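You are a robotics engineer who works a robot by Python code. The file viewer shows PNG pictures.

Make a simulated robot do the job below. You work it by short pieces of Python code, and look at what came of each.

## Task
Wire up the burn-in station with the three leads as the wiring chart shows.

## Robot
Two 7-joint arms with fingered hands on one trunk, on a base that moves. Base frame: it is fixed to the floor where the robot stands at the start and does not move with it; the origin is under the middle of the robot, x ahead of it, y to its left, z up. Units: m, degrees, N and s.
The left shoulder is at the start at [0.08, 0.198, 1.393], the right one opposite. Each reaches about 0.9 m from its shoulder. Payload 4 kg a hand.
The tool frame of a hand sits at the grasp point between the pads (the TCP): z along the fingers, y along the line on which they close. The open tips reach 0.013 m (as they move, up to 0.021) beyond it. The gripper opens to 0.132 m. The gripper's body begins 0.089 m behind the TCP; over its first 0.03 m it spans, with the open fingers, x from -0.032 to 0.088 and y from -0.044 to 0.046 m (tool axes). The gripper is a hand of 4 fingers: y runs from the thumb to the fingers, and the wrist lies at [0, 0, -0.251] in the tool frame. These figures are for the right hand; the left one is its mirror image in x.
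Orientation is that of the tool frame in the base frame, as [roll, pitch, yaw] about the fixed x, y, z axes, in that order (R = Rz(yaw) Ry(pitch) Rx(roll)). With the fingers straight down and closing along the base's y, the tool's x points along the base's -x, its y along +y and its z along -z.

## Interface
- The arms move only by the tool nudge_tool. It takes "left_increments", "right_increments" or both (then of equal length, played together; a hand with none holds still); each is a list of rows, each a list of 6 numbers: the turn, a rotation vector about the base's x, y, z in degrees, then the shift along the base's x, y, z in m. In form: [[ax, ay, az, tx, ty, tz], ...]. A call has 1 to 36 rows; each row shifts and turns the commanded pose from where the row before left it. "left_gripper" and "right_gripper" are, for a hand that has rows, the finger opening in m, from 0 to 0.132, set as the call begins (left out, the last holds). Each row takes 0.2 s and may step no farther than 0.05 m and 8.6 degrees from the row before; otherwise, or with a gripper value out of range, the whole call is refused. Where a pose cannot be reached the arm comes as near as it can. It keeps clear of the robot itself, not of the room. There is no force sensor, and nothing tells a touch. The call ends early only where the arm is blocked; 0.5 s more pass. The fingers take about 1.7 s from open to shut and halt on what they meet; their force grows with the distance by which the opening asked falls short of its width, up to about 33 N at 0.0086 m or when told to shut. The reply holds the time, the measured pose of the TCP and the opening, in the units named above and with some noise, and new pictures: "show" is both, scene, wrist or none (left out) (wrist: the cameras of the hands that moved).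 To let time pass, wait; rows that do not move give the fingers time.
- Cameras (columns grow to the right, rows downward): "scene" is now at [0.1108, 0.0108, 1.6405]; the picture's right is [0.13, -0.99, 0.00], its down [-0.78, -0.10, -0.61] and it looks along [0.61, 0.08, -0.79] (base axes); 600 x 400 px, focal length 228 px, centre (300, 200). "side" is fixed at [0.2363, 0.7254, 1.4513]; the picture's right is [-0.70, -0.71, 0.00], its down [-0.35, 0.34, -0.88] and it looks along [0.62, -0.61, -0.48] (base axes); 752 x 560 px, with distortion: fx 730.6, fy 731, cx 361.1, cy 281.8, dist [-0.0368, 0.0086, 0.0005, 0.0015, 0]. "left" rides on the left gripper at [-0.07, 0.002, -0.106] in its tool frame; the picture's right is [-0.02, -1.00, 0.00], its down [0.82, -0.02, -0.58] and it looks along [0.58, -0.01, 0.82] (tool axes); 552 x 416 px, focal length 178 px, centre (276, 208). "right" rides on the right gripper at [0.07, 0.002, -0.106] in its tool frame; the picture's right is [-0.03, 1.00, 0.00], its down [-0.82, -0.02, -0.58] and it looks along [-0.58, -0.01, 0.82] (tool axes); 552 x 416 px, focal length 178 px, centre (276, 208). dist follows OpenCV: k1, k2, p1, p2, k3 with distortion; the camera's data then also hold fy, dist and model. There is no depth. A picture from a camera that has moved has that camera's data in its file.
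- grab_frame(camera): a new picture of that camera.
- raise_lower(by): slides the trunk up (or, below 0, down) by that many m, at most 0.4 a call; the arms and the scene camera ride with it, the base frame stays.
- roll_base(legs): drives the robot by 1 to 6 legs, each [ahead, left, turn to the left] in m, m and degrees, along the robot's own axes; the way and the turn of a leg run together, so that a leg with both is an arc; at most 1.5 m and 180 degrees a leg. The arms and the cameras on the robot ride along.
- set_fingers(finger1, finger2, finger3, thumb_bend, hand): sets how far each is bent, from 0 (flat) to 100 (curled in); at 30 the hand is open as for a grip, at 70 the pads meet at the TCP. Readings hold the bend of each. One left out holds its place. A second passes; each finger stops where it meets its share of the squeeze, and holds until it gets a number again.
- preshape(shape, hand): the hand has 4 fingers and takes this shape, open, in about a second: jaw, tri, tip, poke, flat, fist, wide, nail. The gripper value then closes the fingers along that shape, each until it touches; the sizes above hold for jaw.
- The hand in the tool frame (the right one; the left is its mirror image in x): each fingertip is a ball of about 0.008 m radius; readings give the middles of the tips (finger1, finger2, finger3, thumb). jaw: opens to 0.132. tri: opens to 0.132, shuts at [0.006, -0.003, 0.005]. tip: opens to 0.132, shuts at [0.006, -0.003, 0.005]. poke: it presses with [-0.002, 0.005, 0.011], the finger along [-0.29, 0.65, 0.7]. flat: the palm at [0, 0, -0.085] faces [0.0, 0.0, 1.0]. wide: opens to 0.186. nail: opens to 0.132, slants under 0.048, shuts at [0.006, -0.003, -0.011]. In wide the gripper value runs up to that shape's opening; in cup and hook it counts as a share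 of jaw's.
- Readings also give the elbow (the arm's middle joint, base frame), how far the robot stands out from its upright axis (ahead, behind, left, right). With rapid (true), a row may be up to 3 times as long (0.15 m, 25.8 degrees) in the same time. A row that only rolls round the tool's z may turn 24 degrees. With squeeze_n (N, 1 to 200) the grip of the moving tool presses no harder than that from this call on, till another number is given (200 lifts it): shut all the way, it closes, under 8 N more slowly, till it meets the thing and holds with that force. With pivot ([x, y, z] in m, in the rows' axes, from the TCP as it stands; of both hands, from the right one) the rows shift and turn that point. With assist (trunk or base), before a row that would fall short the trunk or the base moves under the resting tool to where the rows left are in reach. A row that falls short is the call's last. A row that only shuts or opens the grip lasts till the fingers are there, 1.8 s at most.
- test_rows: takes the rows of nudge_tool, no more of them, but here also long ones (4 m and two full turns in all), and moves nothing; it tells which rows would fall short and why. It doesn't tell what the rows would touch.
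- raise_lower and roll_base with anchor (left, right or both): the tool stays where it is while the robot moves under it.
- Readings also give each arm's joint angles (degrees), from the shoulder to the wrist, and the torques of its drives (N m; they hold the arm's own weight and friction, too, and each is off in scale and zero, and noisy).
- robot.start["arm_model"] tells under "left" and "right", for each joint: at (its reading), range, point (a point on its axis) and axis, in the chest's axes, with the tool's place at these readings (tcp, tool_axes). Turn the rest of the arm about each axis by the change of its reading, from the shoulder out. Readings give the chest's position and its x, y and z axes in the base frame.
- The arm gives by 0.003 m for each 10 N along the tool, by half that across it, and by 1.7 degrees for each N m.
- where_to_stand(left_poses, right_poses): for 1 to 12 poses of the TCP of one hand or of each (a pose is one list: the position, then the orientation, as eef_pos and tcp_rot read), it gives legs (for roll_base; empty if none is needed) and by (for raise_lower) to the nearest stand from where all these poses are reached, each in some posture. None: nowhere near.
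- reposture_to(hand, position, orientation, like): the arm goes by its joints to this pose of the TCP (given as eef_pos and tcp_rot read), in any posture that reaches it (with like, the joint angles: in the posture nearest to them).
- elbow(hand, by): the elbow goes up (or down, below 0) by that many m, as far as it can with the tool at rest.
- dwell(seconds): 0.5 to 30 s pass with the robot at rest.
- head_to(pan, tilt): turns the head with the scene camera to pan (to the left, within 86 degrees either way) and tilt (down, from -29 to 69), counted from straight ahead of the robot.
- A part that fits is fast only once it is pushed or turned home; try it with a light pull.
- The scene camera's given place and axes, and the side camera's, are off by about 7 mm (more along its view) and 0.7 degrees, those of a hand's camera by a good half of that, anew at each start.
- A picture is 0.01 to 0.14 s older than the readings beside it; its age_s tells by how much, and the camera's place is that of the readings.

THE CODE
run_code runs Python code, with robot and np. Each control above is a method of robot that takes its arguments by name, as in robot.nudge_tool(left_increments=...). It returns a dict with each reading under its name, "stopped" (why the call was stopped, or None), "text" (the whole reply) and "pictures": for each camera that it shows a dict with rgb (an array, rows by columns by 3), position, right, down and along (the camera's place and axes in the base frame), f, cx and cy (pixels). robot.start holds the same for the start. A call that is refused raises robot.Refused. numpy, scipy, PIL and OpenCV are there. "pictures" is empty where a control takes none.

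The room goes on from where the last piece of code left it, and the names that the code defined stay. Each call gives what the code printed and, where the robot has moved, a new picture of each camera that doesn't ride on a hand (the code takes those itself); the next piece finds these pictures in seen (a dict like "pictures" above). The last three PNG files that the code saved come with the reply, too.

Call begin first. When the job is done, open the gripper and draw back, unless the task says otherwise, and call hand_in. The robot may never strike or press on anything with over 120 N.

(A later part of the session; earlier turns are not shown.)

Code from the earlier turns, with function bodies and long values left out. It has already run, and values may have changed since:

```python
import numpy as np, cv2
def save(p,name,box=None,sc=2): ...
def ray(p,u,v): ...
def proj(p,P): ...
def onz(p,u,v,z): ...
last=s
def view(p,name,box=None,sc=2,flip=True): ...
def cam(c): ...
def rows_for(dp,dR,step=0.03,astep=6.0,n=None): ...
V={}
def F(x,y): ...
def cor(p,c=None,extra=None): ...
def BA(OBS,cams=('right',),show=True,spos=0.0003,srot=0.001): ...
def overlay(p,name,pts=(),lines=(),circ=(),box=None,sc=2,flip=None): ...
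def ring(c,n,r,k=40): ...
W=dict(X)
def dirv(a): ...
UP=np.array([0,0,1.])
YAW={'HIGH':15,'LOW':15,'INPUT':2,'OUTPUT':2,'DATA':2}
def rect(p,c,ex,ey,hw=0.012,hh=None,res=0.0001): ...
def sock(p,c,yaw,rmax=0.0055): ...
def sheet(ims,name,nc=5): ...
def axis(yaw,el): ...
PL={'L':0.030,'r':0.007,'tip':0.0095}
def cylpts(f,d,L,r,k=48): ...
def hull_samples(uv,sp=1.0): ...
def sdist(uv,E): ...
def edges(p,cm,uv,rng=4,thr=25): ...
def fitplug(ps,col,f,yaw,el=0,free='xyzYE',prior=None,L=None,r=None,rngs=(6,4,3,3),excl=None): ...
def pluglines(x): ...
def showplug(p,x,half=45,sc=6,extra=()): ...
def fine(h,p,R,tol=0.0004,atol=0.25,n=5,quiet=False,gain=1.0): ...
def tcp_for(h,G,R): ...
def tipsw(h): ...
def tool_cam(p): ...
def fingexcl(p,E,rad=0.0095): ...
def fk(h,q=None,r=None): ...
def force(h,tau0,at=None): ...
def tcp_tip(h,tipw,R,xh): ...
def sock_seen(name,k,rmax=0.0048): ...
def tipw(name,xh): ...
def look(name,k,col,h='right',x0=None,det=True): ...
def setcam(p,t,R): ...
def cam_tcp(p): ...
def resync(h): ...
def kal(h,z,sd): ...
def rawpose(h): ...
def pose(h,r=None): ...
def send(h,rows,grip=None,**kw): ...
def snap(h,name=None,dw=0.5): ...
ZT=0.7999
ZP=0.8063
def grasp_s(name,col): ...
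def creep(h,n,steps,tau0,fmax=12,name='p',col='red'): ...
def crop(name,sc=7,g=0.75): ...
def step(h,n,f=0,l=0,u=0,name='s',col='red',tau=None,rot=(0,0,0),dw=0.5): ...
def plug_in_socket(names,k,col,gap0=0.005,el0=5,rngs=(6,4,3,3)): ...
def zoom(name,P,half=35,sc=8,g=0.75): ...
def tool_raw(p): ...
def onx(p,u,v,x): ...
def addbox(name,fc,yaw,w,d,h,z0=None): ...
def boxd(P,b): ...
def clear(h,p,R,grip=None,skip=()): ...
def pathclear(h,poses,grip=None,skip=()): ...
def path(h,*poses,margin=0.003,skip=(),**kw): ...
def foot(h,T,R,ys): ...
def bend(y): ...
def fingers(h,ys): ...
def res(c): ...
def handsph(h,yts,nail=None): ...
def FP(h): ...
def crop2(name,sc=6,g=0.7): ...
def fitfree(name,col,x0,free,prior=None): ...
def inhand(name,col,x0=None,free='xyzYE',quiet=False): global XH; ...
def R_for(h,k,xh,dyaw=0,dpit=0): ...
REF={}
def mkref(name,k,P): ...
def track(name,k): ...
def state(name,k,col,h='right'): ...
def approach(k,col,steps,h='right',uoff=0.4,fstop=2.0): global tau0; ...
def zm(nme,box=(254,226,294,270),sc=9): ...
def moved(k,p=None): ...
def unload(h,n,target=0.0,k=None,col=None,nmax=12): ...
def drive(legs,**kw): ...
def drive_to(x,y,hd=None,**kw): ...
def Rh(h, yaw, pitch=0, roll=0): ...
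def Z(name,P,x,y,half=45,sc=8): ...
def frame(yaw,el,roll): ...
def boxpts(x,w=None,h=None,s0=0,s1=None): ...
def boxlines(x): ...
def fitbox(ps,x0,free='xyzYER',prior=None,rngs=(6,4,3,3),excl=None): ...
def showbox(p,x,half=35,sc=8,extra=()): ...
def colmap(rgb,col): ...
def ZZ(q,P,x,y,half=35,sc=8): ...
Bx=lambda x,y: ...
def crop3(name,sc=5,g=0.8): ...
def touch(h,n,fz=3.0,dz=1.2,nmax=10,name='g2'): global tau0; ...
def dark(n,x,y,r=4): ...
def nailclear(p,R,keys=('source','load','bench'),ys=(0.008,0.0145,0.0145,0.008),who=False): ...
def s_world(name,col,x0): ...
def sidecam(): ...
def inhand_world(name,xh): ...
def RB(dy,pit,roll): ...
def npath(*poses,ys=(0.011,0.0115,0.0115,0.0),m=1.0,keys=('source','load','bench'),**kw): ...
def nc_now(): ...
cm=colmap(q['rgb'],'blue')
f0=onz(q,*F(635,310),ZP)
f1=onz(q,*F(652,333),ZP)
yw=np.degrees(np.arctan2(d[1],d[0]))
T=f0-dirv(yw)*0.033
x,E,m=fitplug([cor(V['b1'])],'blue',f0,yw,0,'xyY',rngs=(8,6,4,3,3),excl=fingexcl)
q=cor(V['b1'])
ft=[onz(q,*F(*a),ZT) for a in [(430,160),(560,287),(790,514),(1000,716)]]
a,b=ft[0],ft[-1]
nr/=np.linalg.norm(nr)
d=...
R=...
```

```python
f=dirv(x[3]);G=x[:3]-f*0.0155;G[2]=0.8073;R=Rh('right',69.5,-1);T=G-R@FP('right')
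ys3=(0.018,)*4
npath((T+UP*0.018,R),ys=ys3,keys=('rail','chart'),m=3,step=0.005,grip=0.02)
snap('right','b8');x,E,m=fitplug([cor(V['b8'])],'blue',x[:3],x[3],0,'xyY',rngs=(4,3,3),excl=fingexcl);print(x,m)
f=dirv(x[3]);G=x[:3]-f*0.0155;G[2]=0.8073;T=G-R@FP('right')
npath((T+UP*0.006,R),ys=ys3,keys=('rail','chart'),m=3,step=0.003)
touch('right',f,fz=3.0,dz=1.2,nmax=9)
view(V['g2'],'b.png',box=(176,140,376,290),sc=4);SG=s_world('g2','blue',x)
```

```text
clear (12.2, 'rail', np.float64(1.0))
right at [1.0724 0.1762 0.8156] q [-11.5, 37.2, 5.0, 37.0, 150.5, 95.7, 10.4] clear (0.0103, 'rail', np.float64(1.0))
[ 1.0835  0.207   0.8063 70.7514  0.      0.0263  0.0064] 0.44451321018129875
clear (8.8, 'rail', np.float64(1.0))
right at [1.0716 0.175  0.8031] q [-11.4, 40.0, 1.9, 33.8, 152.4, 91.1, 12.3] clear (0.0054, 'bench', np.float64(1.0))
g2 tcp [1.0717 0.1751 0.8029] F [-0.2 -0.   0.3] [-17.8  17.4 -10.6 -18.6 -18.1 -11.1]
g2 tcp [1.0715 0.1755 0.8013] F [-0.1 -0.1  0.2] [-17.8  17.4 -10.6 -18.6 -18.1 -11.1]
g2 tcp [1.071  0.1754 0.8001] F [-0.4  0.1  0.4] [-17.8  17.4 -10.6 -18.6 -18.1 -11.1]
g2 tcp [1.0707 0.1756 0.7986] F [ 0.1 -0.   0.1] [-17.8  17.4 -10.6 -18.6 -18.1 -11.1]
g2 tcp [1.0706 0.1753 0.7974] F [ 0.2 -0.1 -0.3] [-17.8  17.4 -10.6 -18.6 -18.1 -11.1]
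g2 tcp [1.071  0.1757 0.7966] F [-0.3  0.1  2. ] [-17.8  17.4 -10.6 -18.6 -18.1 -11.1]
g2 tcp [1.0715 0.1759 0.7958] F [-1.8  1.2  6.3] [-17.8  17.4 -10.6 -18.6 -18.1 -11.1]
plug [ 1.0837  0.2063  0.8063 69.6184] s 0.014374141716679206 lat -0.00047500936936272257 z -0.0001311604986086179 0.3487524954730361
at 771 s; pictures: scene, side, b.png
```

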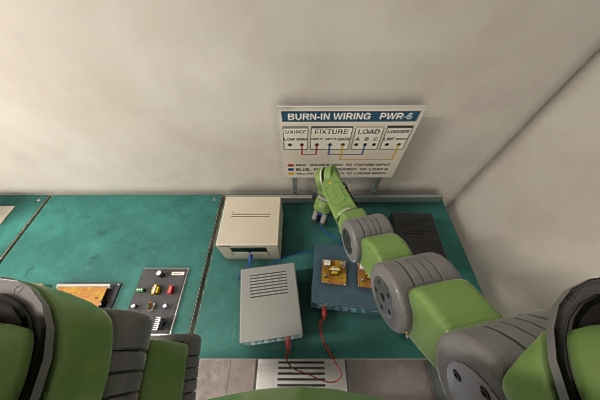

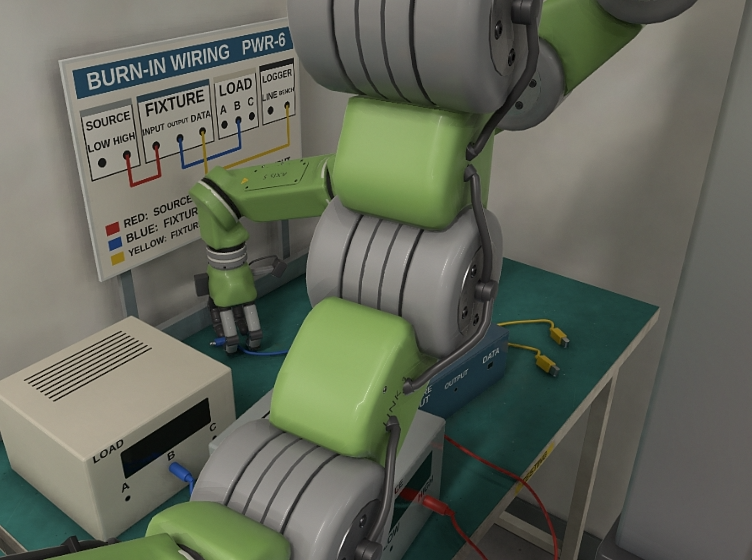

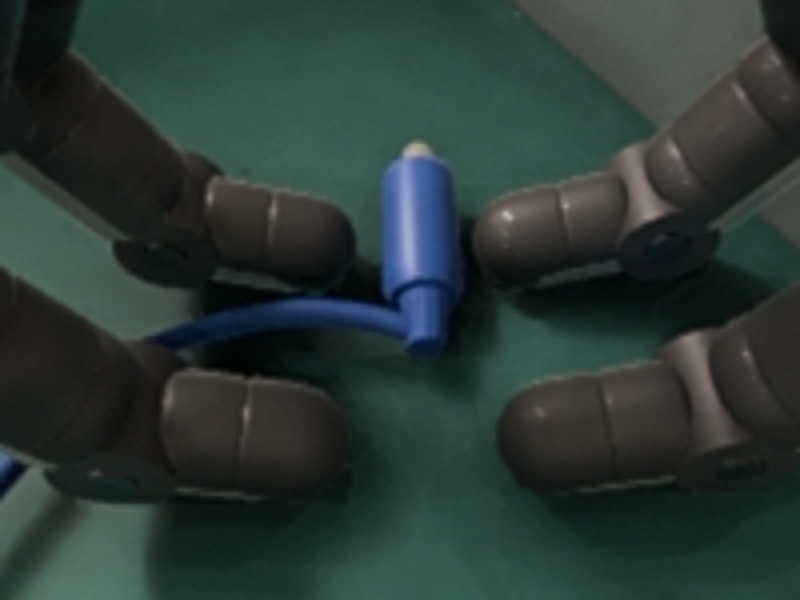

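```python
step('right',f,-0.4,0,0.6,'s',col=None);SG=s_world('s','blue',x)+0.0008
send('right',[[0]*6]*7,grip=0.0,squeeze_n=12);snap('right','c1');print(last['right_fingertips'],last['right_grip_width'])
send('right',[[0]*6]*5,grip=0.0,squeeze_n=25);snap('right','c2');print(last['right_fingertips'],last['right_grip_width'])
p0,R0=pose('right');send('right',rows_for(UP*0.020-dirv(0)*0.003,[0,0,0],step=0.005));snap('right','c3');print(last['right_fingertips'])
PL.update(L=0.0257,r=0.0062)
xh,im=inhand('c3','blue',np.array([0.018+SG,0,0.0105,0,0,0.0257,0.0062]))
sheet([crop3(k) for k in('c1','c2','c3')],'a.png',nc=3);save(im,'b.png',sc=1)
```

```text
s tcp [1.0717 0.1755 0.7969] F [-0.4  1.5  5.9] [-17.8  17.4 -10.6 -18.6 -18.1 -11.1]
plug [ 1.0835  0.2068  0.8063 69.6696] s 0.015142644831171599 lat 0.00022398220190650533 z -0.0012576998035144227 0.3410642878814656
[[0.019, 0.0039, -0.0117], [-0.018, 0.0123, -0.0124], [-0.0177, -0.0123, -0.012], [0.0186, -0.0072, -0.0117]] 0.0033
[[0.019, 0.0039, -0.0117], [-0.0177, 0.0109, -0.0123], [-0.018, -0.011, -0.0125], [0.0176, -0.0055, -0.0112]] 0.0024
[[0.019, 0.0039, -0.0117], [-0.0177, 0.0109, -0.0123], [-0.018, -0.011, -0.0125], [0.0176, -0.0055, -0.0112]]
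c3 pinch mm [18.   0.5 11.3] yaw,el [-0.1  5.2] res 0.27 44 tip [43.4  0.4 13.6]
at 778 s; pictures: scene, side, a.png, b.png
```

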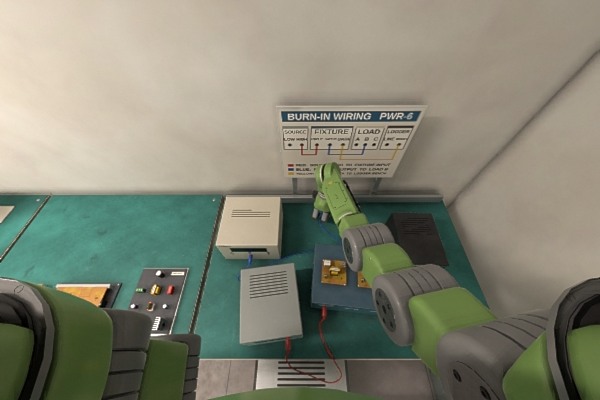

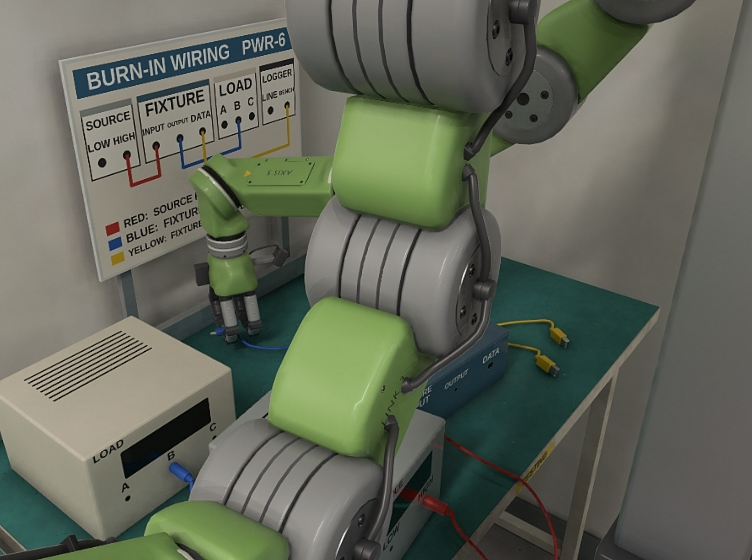

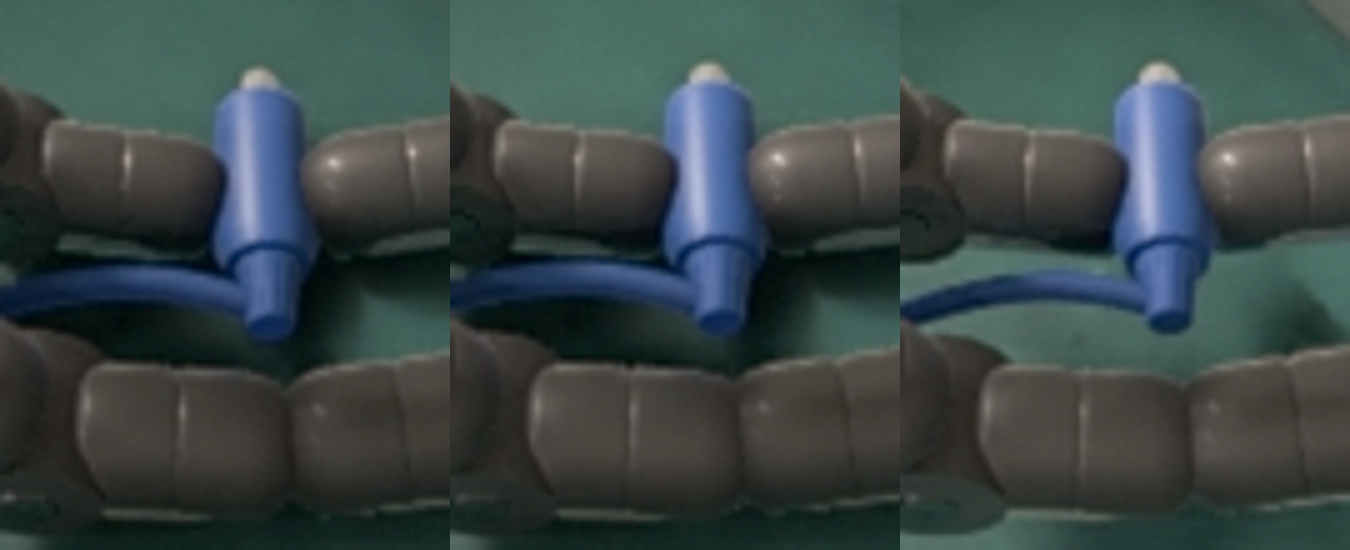

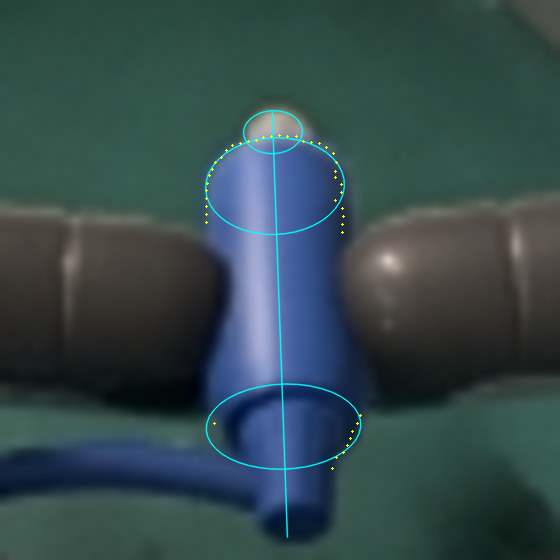

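```python
path('right',((1.05,0.19,0.87),Rh('right',66)),((0.99,0.22,0.94),Rh('right',50)),((0.90,0.23,0.975),Rh('right',45)),step=0.012,astep=3)
snap('right','t');view(V['t'],'a.png');inhand('t','blue')
q=sidecam();xw=inhand_world('t',XH);tp=tipsw('right')
L=pluglines(xw)+[ring(a,q['along'],0.008) for a in tp]
u,v=proj(q,tp.mean(0));bx=(u-55,v-45,u+55,v+35)
sheet([overlay(q,None,lines=L,box=bx,sc=7),overlay(q,None,box=bx,sc=7)],'b.png',nc=2)
```

```text
right at [0.8994 0.2298 0.9753] q [-26.4, -9.4, 50.3, 74.7, 113.3, 155.9, 11.9] clear (0.0215, 'rail', np.float64(0.07))
t pinch mm [18.   0.  12.2] yaw,el [0.9 0.1] res 0.15 48 tip [43.4  0.4 12.2]
at 784 s; pictures: scene, side, a.png, b.png
```

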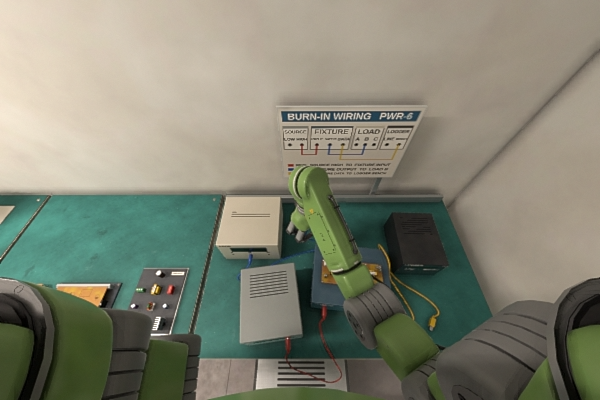

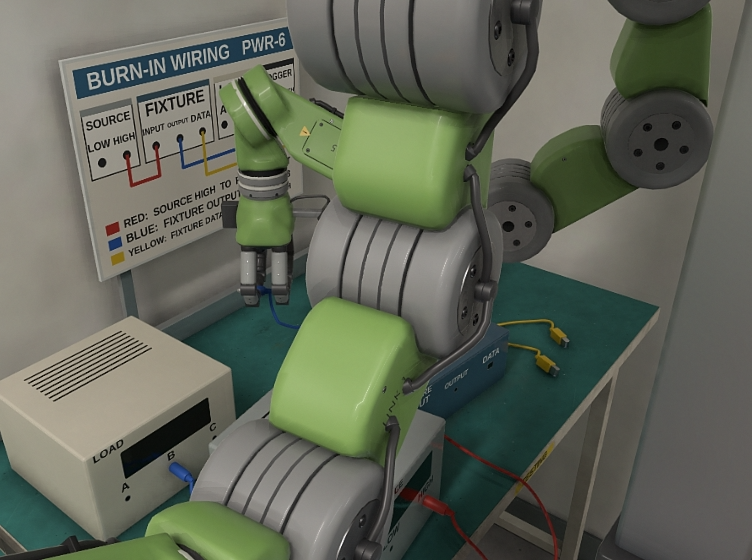

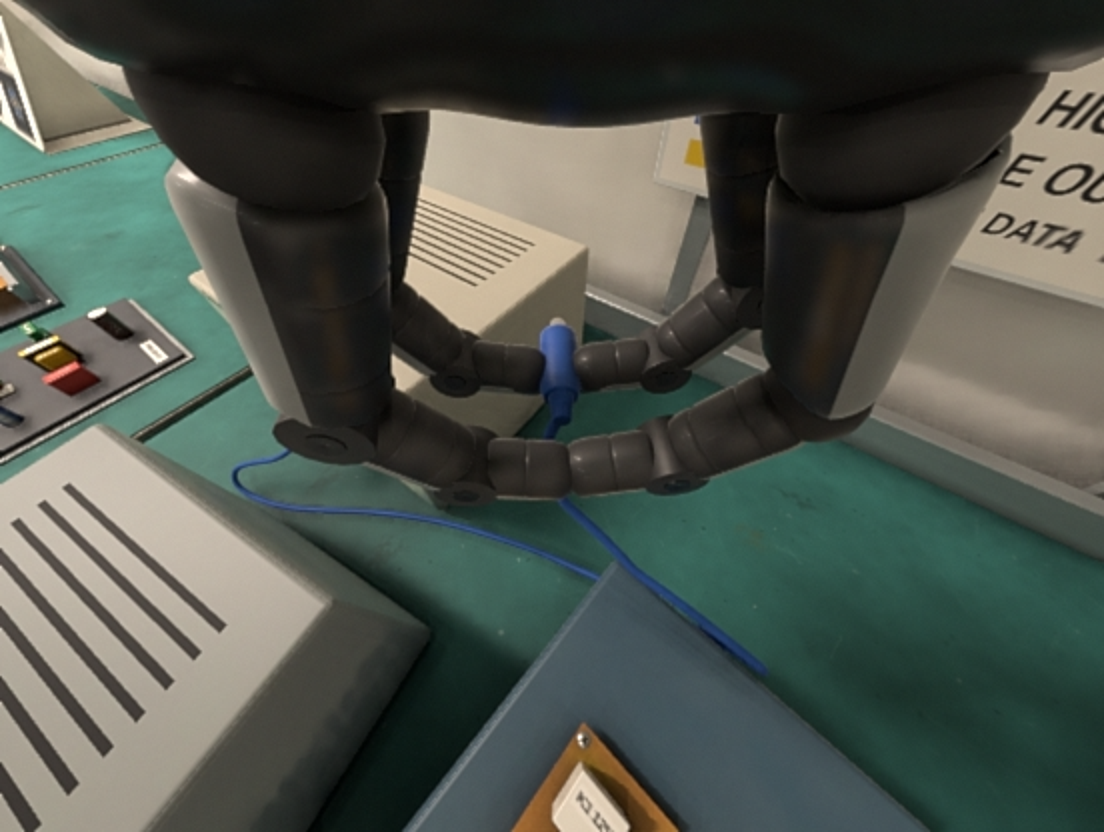

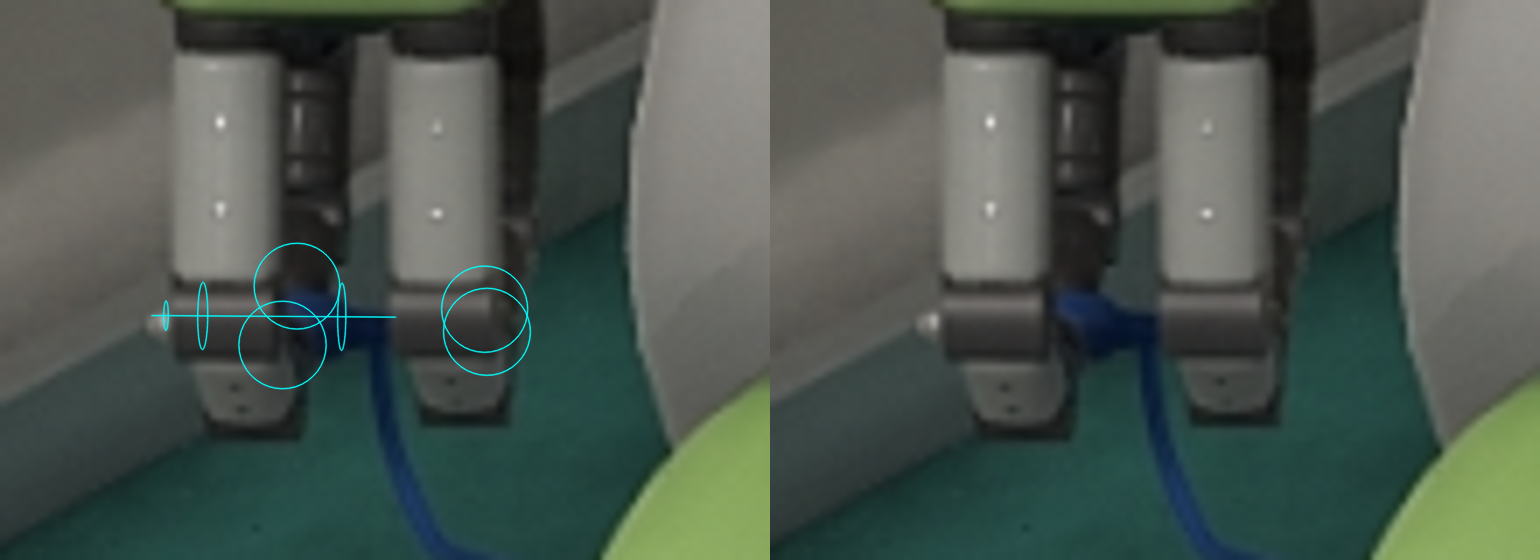

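```python
SG=0.0170
path('right',((0.87,0.285,0.975),Rh('right',25)),step=0.012,astep=3)
snap('right','t');view(V['t'],'a.png');inhand('t','blue')
drive([[-0.10,-0.02,0]])
snap('right','t');view(V['t'],'b.png');inhand('t','blue')
```

```text
right at [0.8685 0.2844 0.9756] q [-35.1, -6.7, 47.5, 74.0, 115.3, 153.5, 42.8] clear (0.0522, 'load', np.float64(1.0))
t pinch mm [18.  -0.1 10.9] yaw,el [0.8 1.4] res 0.16 47 tip [44.5  0.2 11.5]
base [0.3685, 0.1597, 7.5] chest [0.3662, 0.1616, 1.4023] R [0.7723 0.2512 0.9749] L [0.2629 0.878  1.0489]
t pinch mm [18.   0.  10.4] yaw,el [0.4 4.2] res 0.15 48 tip [44.4  0.2 12.4]
at 790 s; pictures: scene, side, a.png, b.png
```

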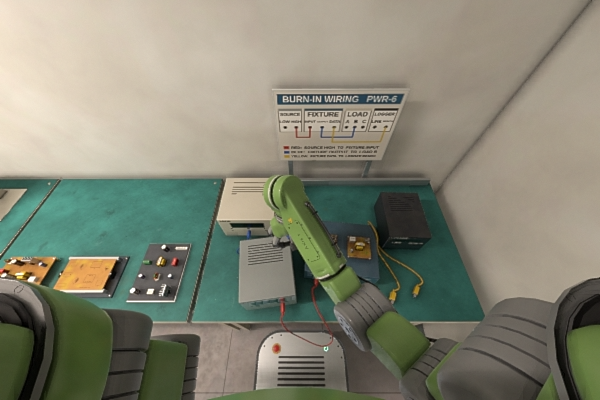

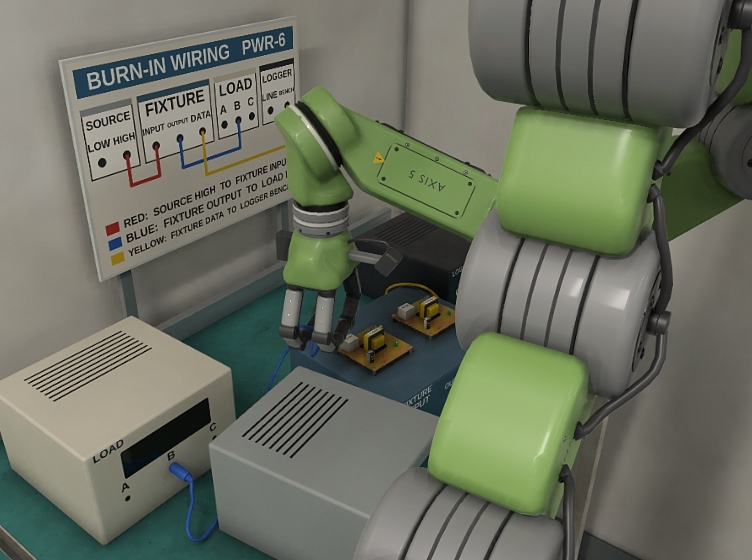

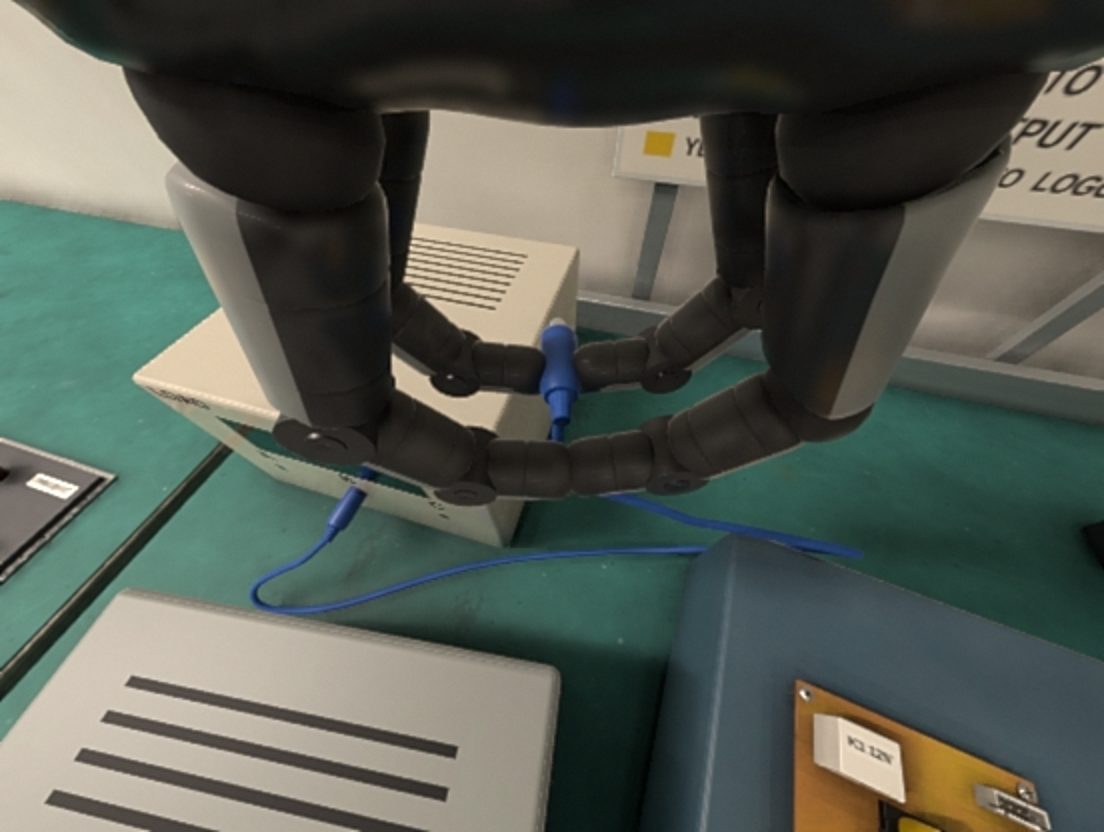

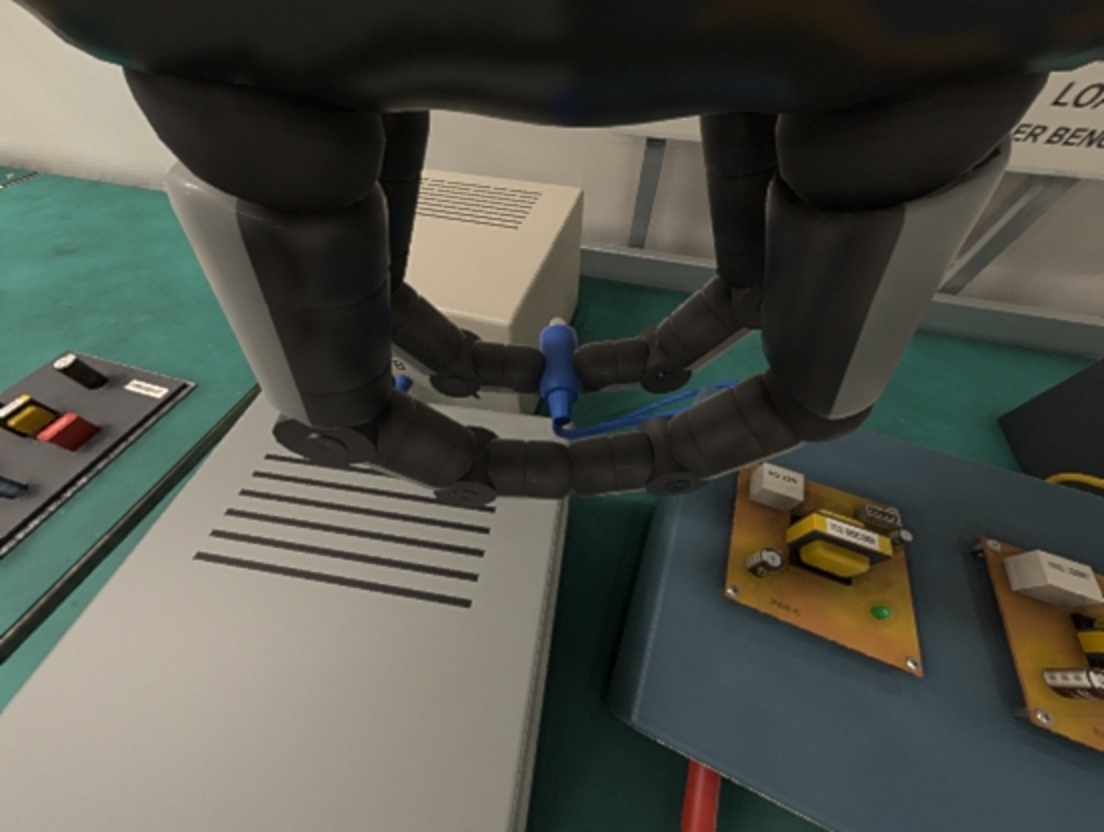

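```python
drive([[-0.06,-0.02,0]])
snap('right','t');view(V['t'],'a.png');inhand('t','blue')
drive([[-0.06,-0.02,0]])
snap('right','t');view(V['t'],'b.png');inhand('t','blue')
```

```text
base [0.3068, 0.1317, 7.5] chest [0.309, 0.133, 1.4012] R [0.7149 0.2236 0.9756] L [0.2039 0.8497 1.0495]
t pinch mm [18.  -0.1 11.5] yaw,el [ 1.1 -1.5] res 0.19 46 tip [44.5  0.4 10.8]
base [0.2447, 0.1055, 7.5] chest [0.2492, 0.1045, 1.403] R [0.6551 0.1955 0.9753] L [0.1431 0.8208 1.0496]
t pinch mm [18.   0.1 11. ] yaw,el [0.5 1. ] res 0.22 38 tip [44.5  0.4 11.4]
at 796 s; pictures: scene, side, a.png, b.png
```

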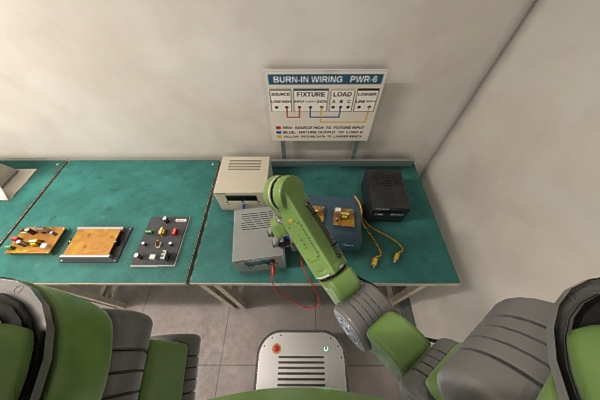

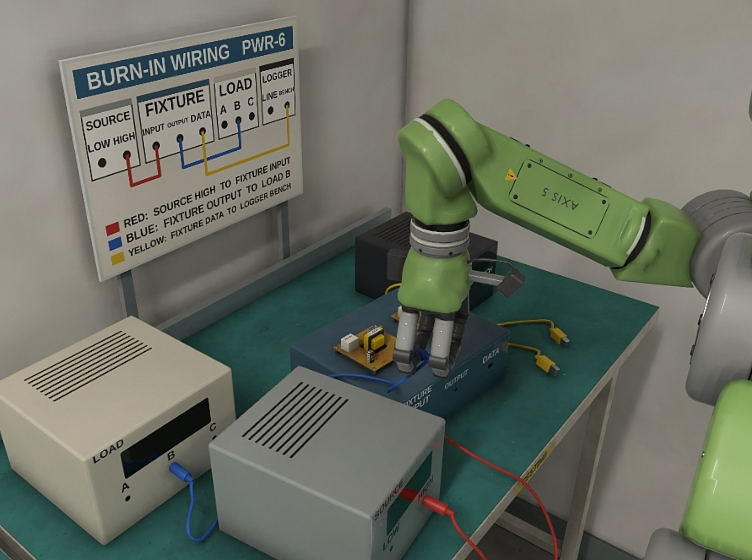

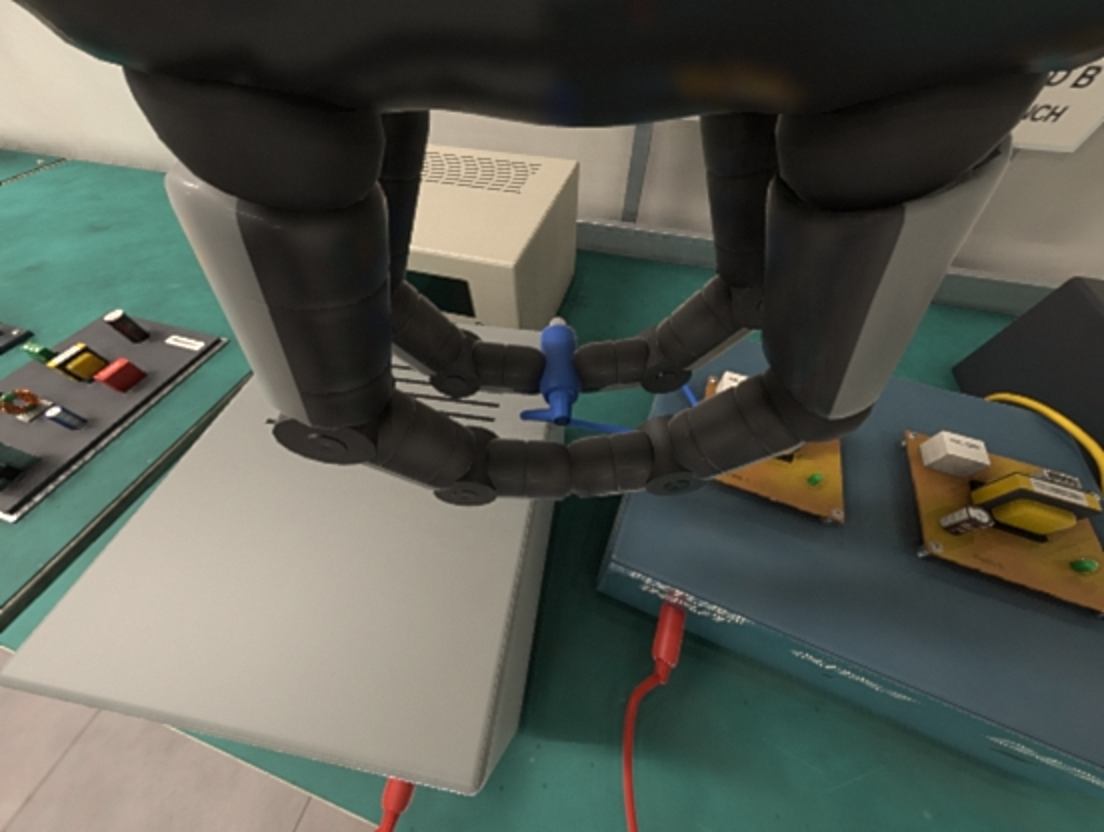

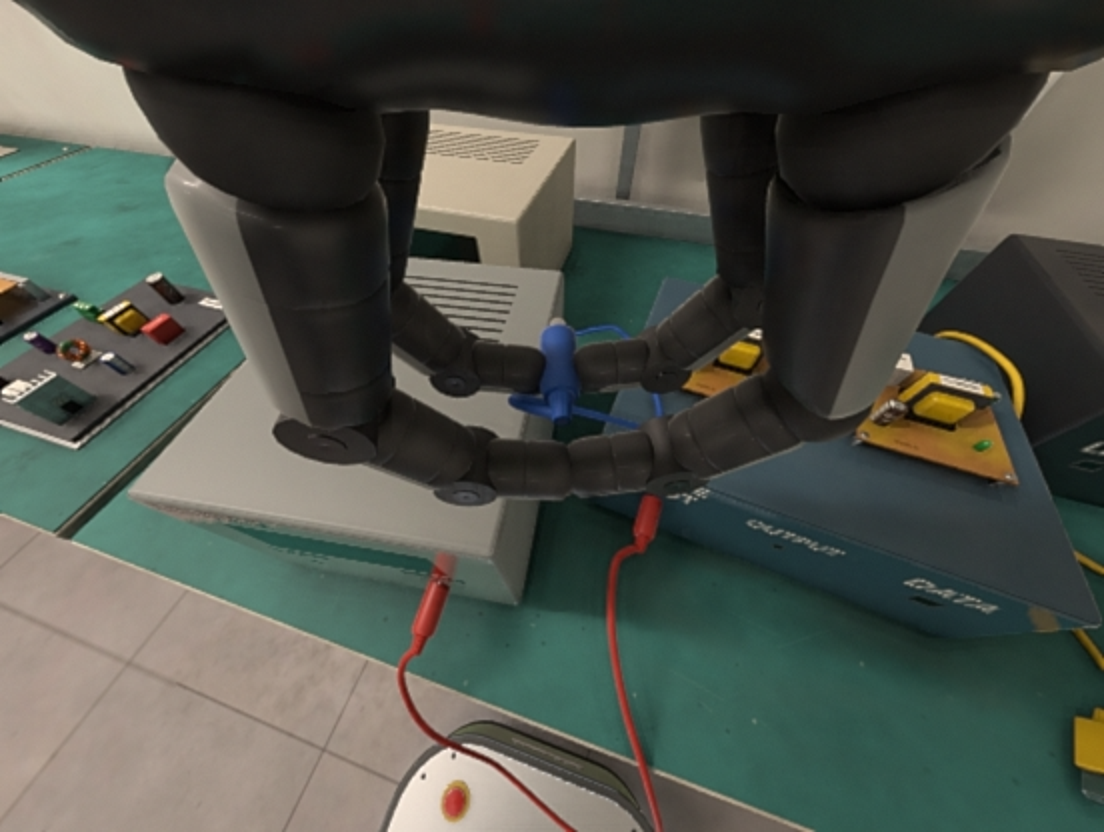

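```python
path('right',((0.625,0.17,0.955),Rh('right',12)),((0.615,0.12,0.91),Rh('right',5)),step=0.01,astep=3)
snap('right','t');view(V['t'],'a.png');inhand('t','blue')
nO=dirv(YAW['OUTPUT']);R=Rh('right',1.0,0)
P1=tcp_tip('right',W['OUTPUT']-nO*0.03+UP*0.02,R,XH)
path('right',(P1,R),step=0.008,astep=3)
snap('right','O1');view(V['O1'],'b.png');inhand('O1','blue')
```

```text
right at [0.6151 0.1202 0.9102] q [-29.9, -19.5, 37.7, 91.8, 124.7, 142.2, 66.9] clear (0.0246, 'source', np.float64(1.36))
t pinch mm [18.  -0.1 10.3] yaw,el [-0.6  3.3] res 0.13 37 tip [44.5 -0.4 11.8]
right at [0.6359 0.0675 0.8528] q [-20.4, -18.0, 27.7, 91.7, 135.2, 126.6, 72.1] clear (0.0371, 'source', np.float64(0.07))
O1 pinch mm [18.  -0.  10.6] yaw,el [-0.3  1.4] res 0.18 41 tip [44.5 -0.2 11.3]
at 803 s; pictures: scene, side, a.png, b.png
```

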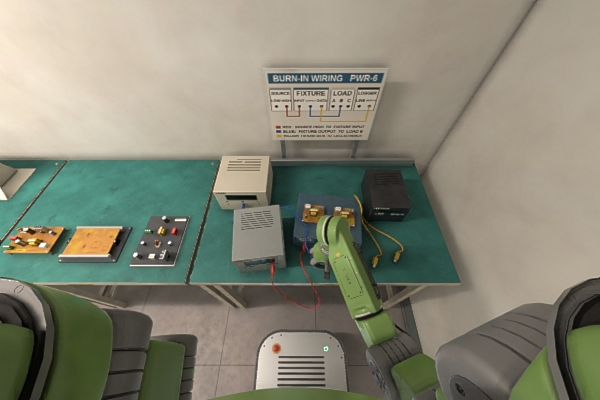

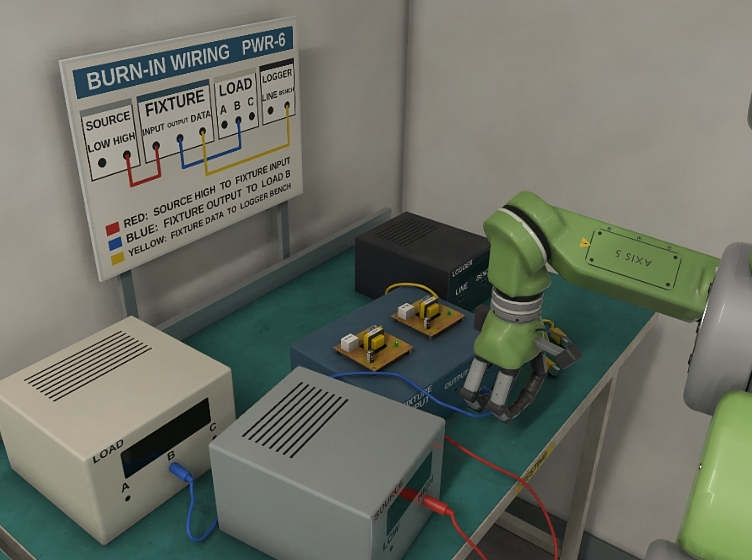

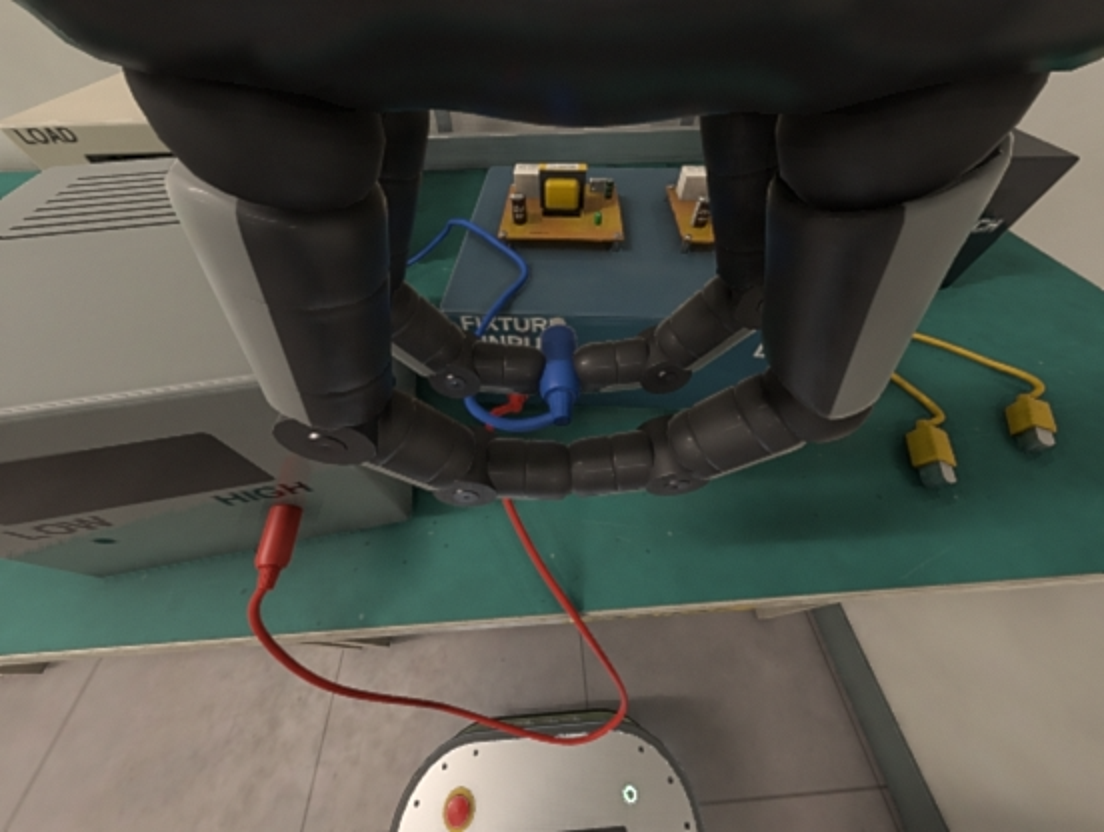

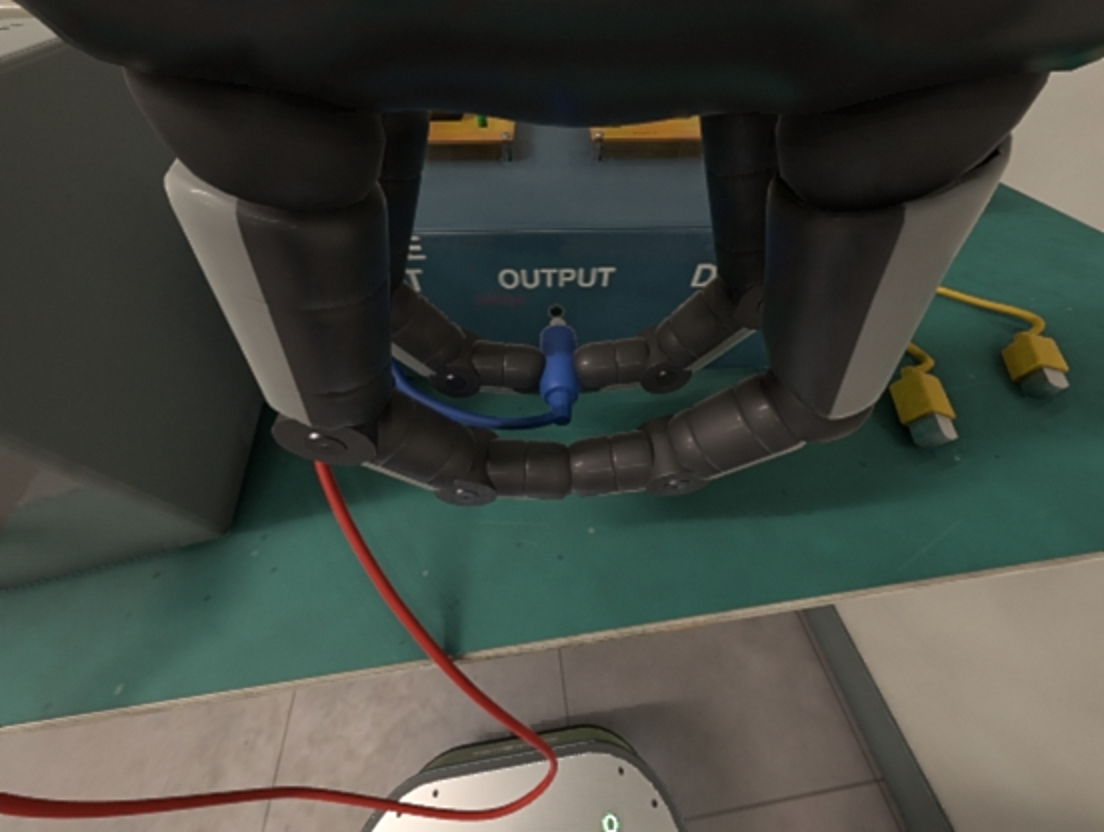

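```python
P1=tcp_tip('right',W['OUTPUT']-nO*0.014+UP*0.0003,R,XH)
path('right',(P1,R),step=0.005,astep=3)
snap('right','O2',1.0);inhand('O2','blue')
S,P,fq,im=sock_seen('O2','OUTPUT');print(S,P,fq,W['OUTPUT'])
mkref('O2','OUTPUT',P);state('O2','OUTPUT','blue')
sheet([im,np.repeat(cv2.resize(REF['OUTPUT'],(241,241))[...,None],3,2).astype(np.uint8)],'a.png',nc=2);view(V['O2'],'b.png',box=(216,200,336,300),sc=8)
```

```text
right at [0.6533 0.0673 0.8332] q [-18.9, -13.6, 24.4, 87.3, 138.4, 121.1, 73.9] clear (0.0259, 'fixture', np.float64(1.0))
O2 pinch mm [18.   0.  10.6] yaw,el [0.3 2.9] res 0.21 48 tip [44.5  0.2 11.9]
[0.7109 0.0687 0.8448] [0.7114 0.0687 0.8444] 0.018371494486927986 [0.7114 0.0685 0.8448]
   tip->sock [13.  -0.1 -0.2] match 1.0 plug yaw/el 0.1 3.7 pinch [18.  -0.  10.4]
at 806 s; pictures: scene, side, a.png, b.png
```

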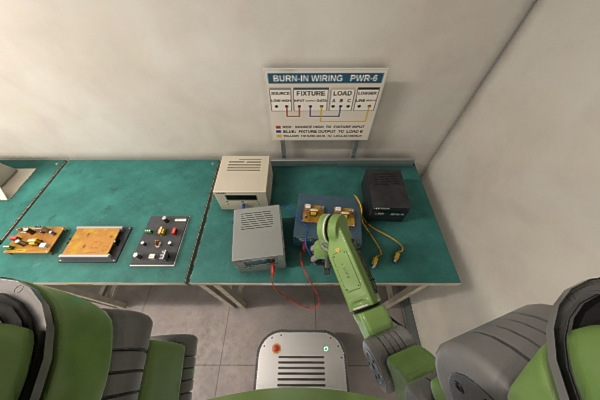

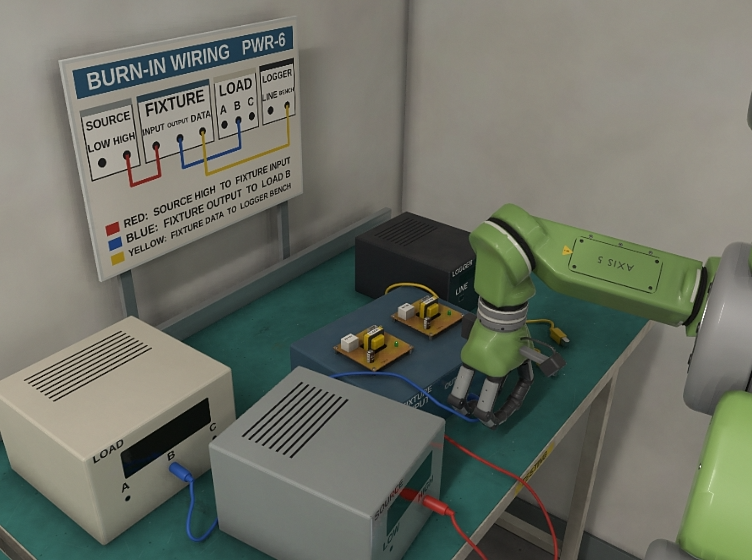

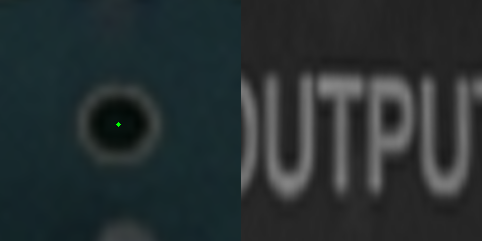

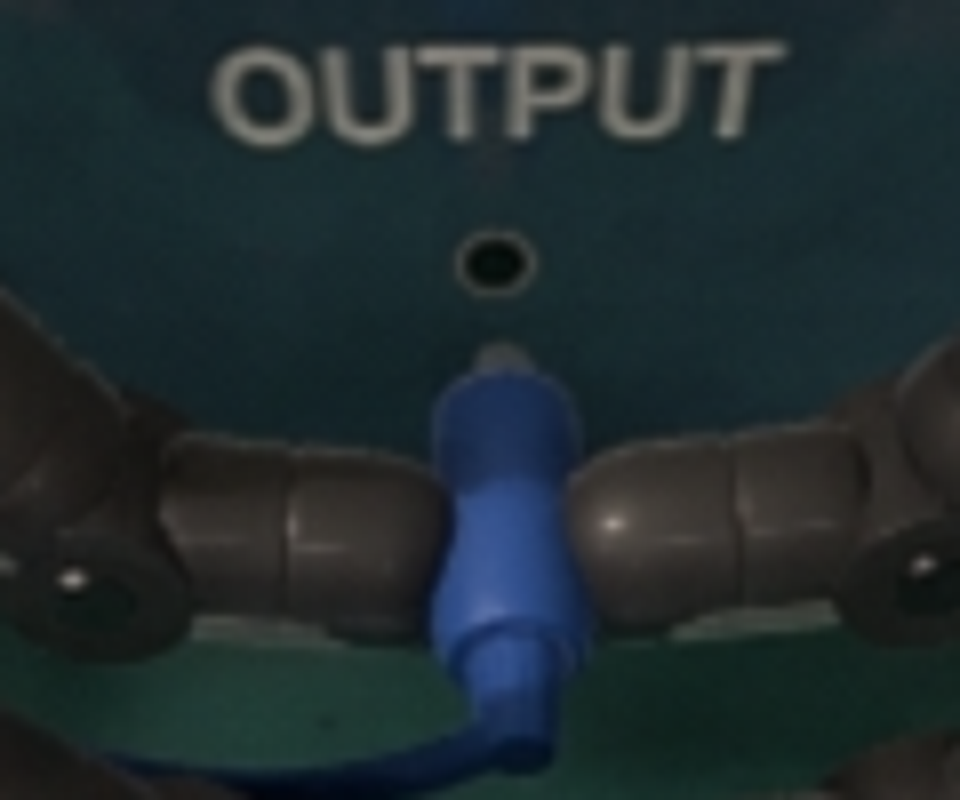

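```python
nm=approach('OUTPUT','blue',[4,4,2,1.5,1.5,1.5,1.5,1.5],uoff=0.3,fstop=3.0)
sheet([zm(k) for k in nm[-6:]],'a.png',nc=3)
```

```text
tip->sock [13.   0.2 -0.1] match 1.0 plug yaw/el -0.4 3.4 pinch [18.  -0.  10.5]
a0 tcp [0.6578 0.0672 0.8329] F [ 0.1  0.1 -0.5] [-17.7  10.9 -12.3 -18.  -11.  -12.5]
   tip->sock [ 8.6  0.6 -0.3] match 0.99 plug yaw/el 0.3 3.5 pinch [18.  -0.1 10.5]
a1 tcp [0.662  0.0676 0.8325] F [ 0.   0.1 -0.1] [-17.7  10.9 -12.3 -18.  -11.  -12.5]
   tip->sock [ 4.8  0.7 -0.1] match 0.99 plug yaw/el 0.0 5.0 pinch [18.  -0.2 10.1]
a2 tcp [0.6635 0.0679 0.832 ] F [ 0.3 -0.1 -0.3] [-17.7  10.9 -12.3 -18.  -11.  -12.5]
   tip->sock [ 3.8 -0.1  0.4] match 0.99 plug yaw/el -0.2 4.6 pinch [18.  -0.2 10.2]
a3 tcp [0.6648 0.0681 0.833 ] F [-0.1 -0.2  0. ] [-17.7  10.9 -12.3 -18.  -11.  -12.5]
   tip->sock [ 1.2 -0.2 -0.3] match 0.98 plug yaw/el 0.4 4.1 pinch [18.  -0.2 10.2]
a4 tcp [0.6666 0.0682 0.8329] F [-0.   0.  -0.1] [-17.7  10.9 -12.3 -18.  -11.  -12.5]
   tip->sock [-1.1 -0.5 -0.4] match 0.98 plug yaw/el -0.1 4.8 pinch [18.  -0.3 10.1]
a5 tcp [0.668  0.0678 0.8324] F [-0.7 -0.8 -0.4] [-17.7  10.9 -12.3 -18.  -11.  -12.5]
   tip->sock [-2.5 -0.   0.8] match 0.98 plug yaw/el -0.5 3.0 pinch [18.  -0.4 10.2]
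a6 tcp [0.6691 0.0678 0.8329] F [-1.3 -0.5 -0.7] [-17.7  10.9 -12.3 -18.  -11.  -12.5]
   tip->sock [-2.6  0.   0.2] match 0.98 plug yaw/el -0.1 3.5 pinch [18.  -0.3 10. ]
a7 tcp [0.6702 0.0681 0.8337] F [-3.2 -0.1 -1. ] [-17.7  10.9 -12.3 -18.  -11.  -12.5]
   tip->sock [-3.7 -0.   0.6] match 0.98 plug yaw/el -0.1 0.7 pinch [18.  -0.3 10.2]
at 815 s; pictures: scene, side, a.png
```

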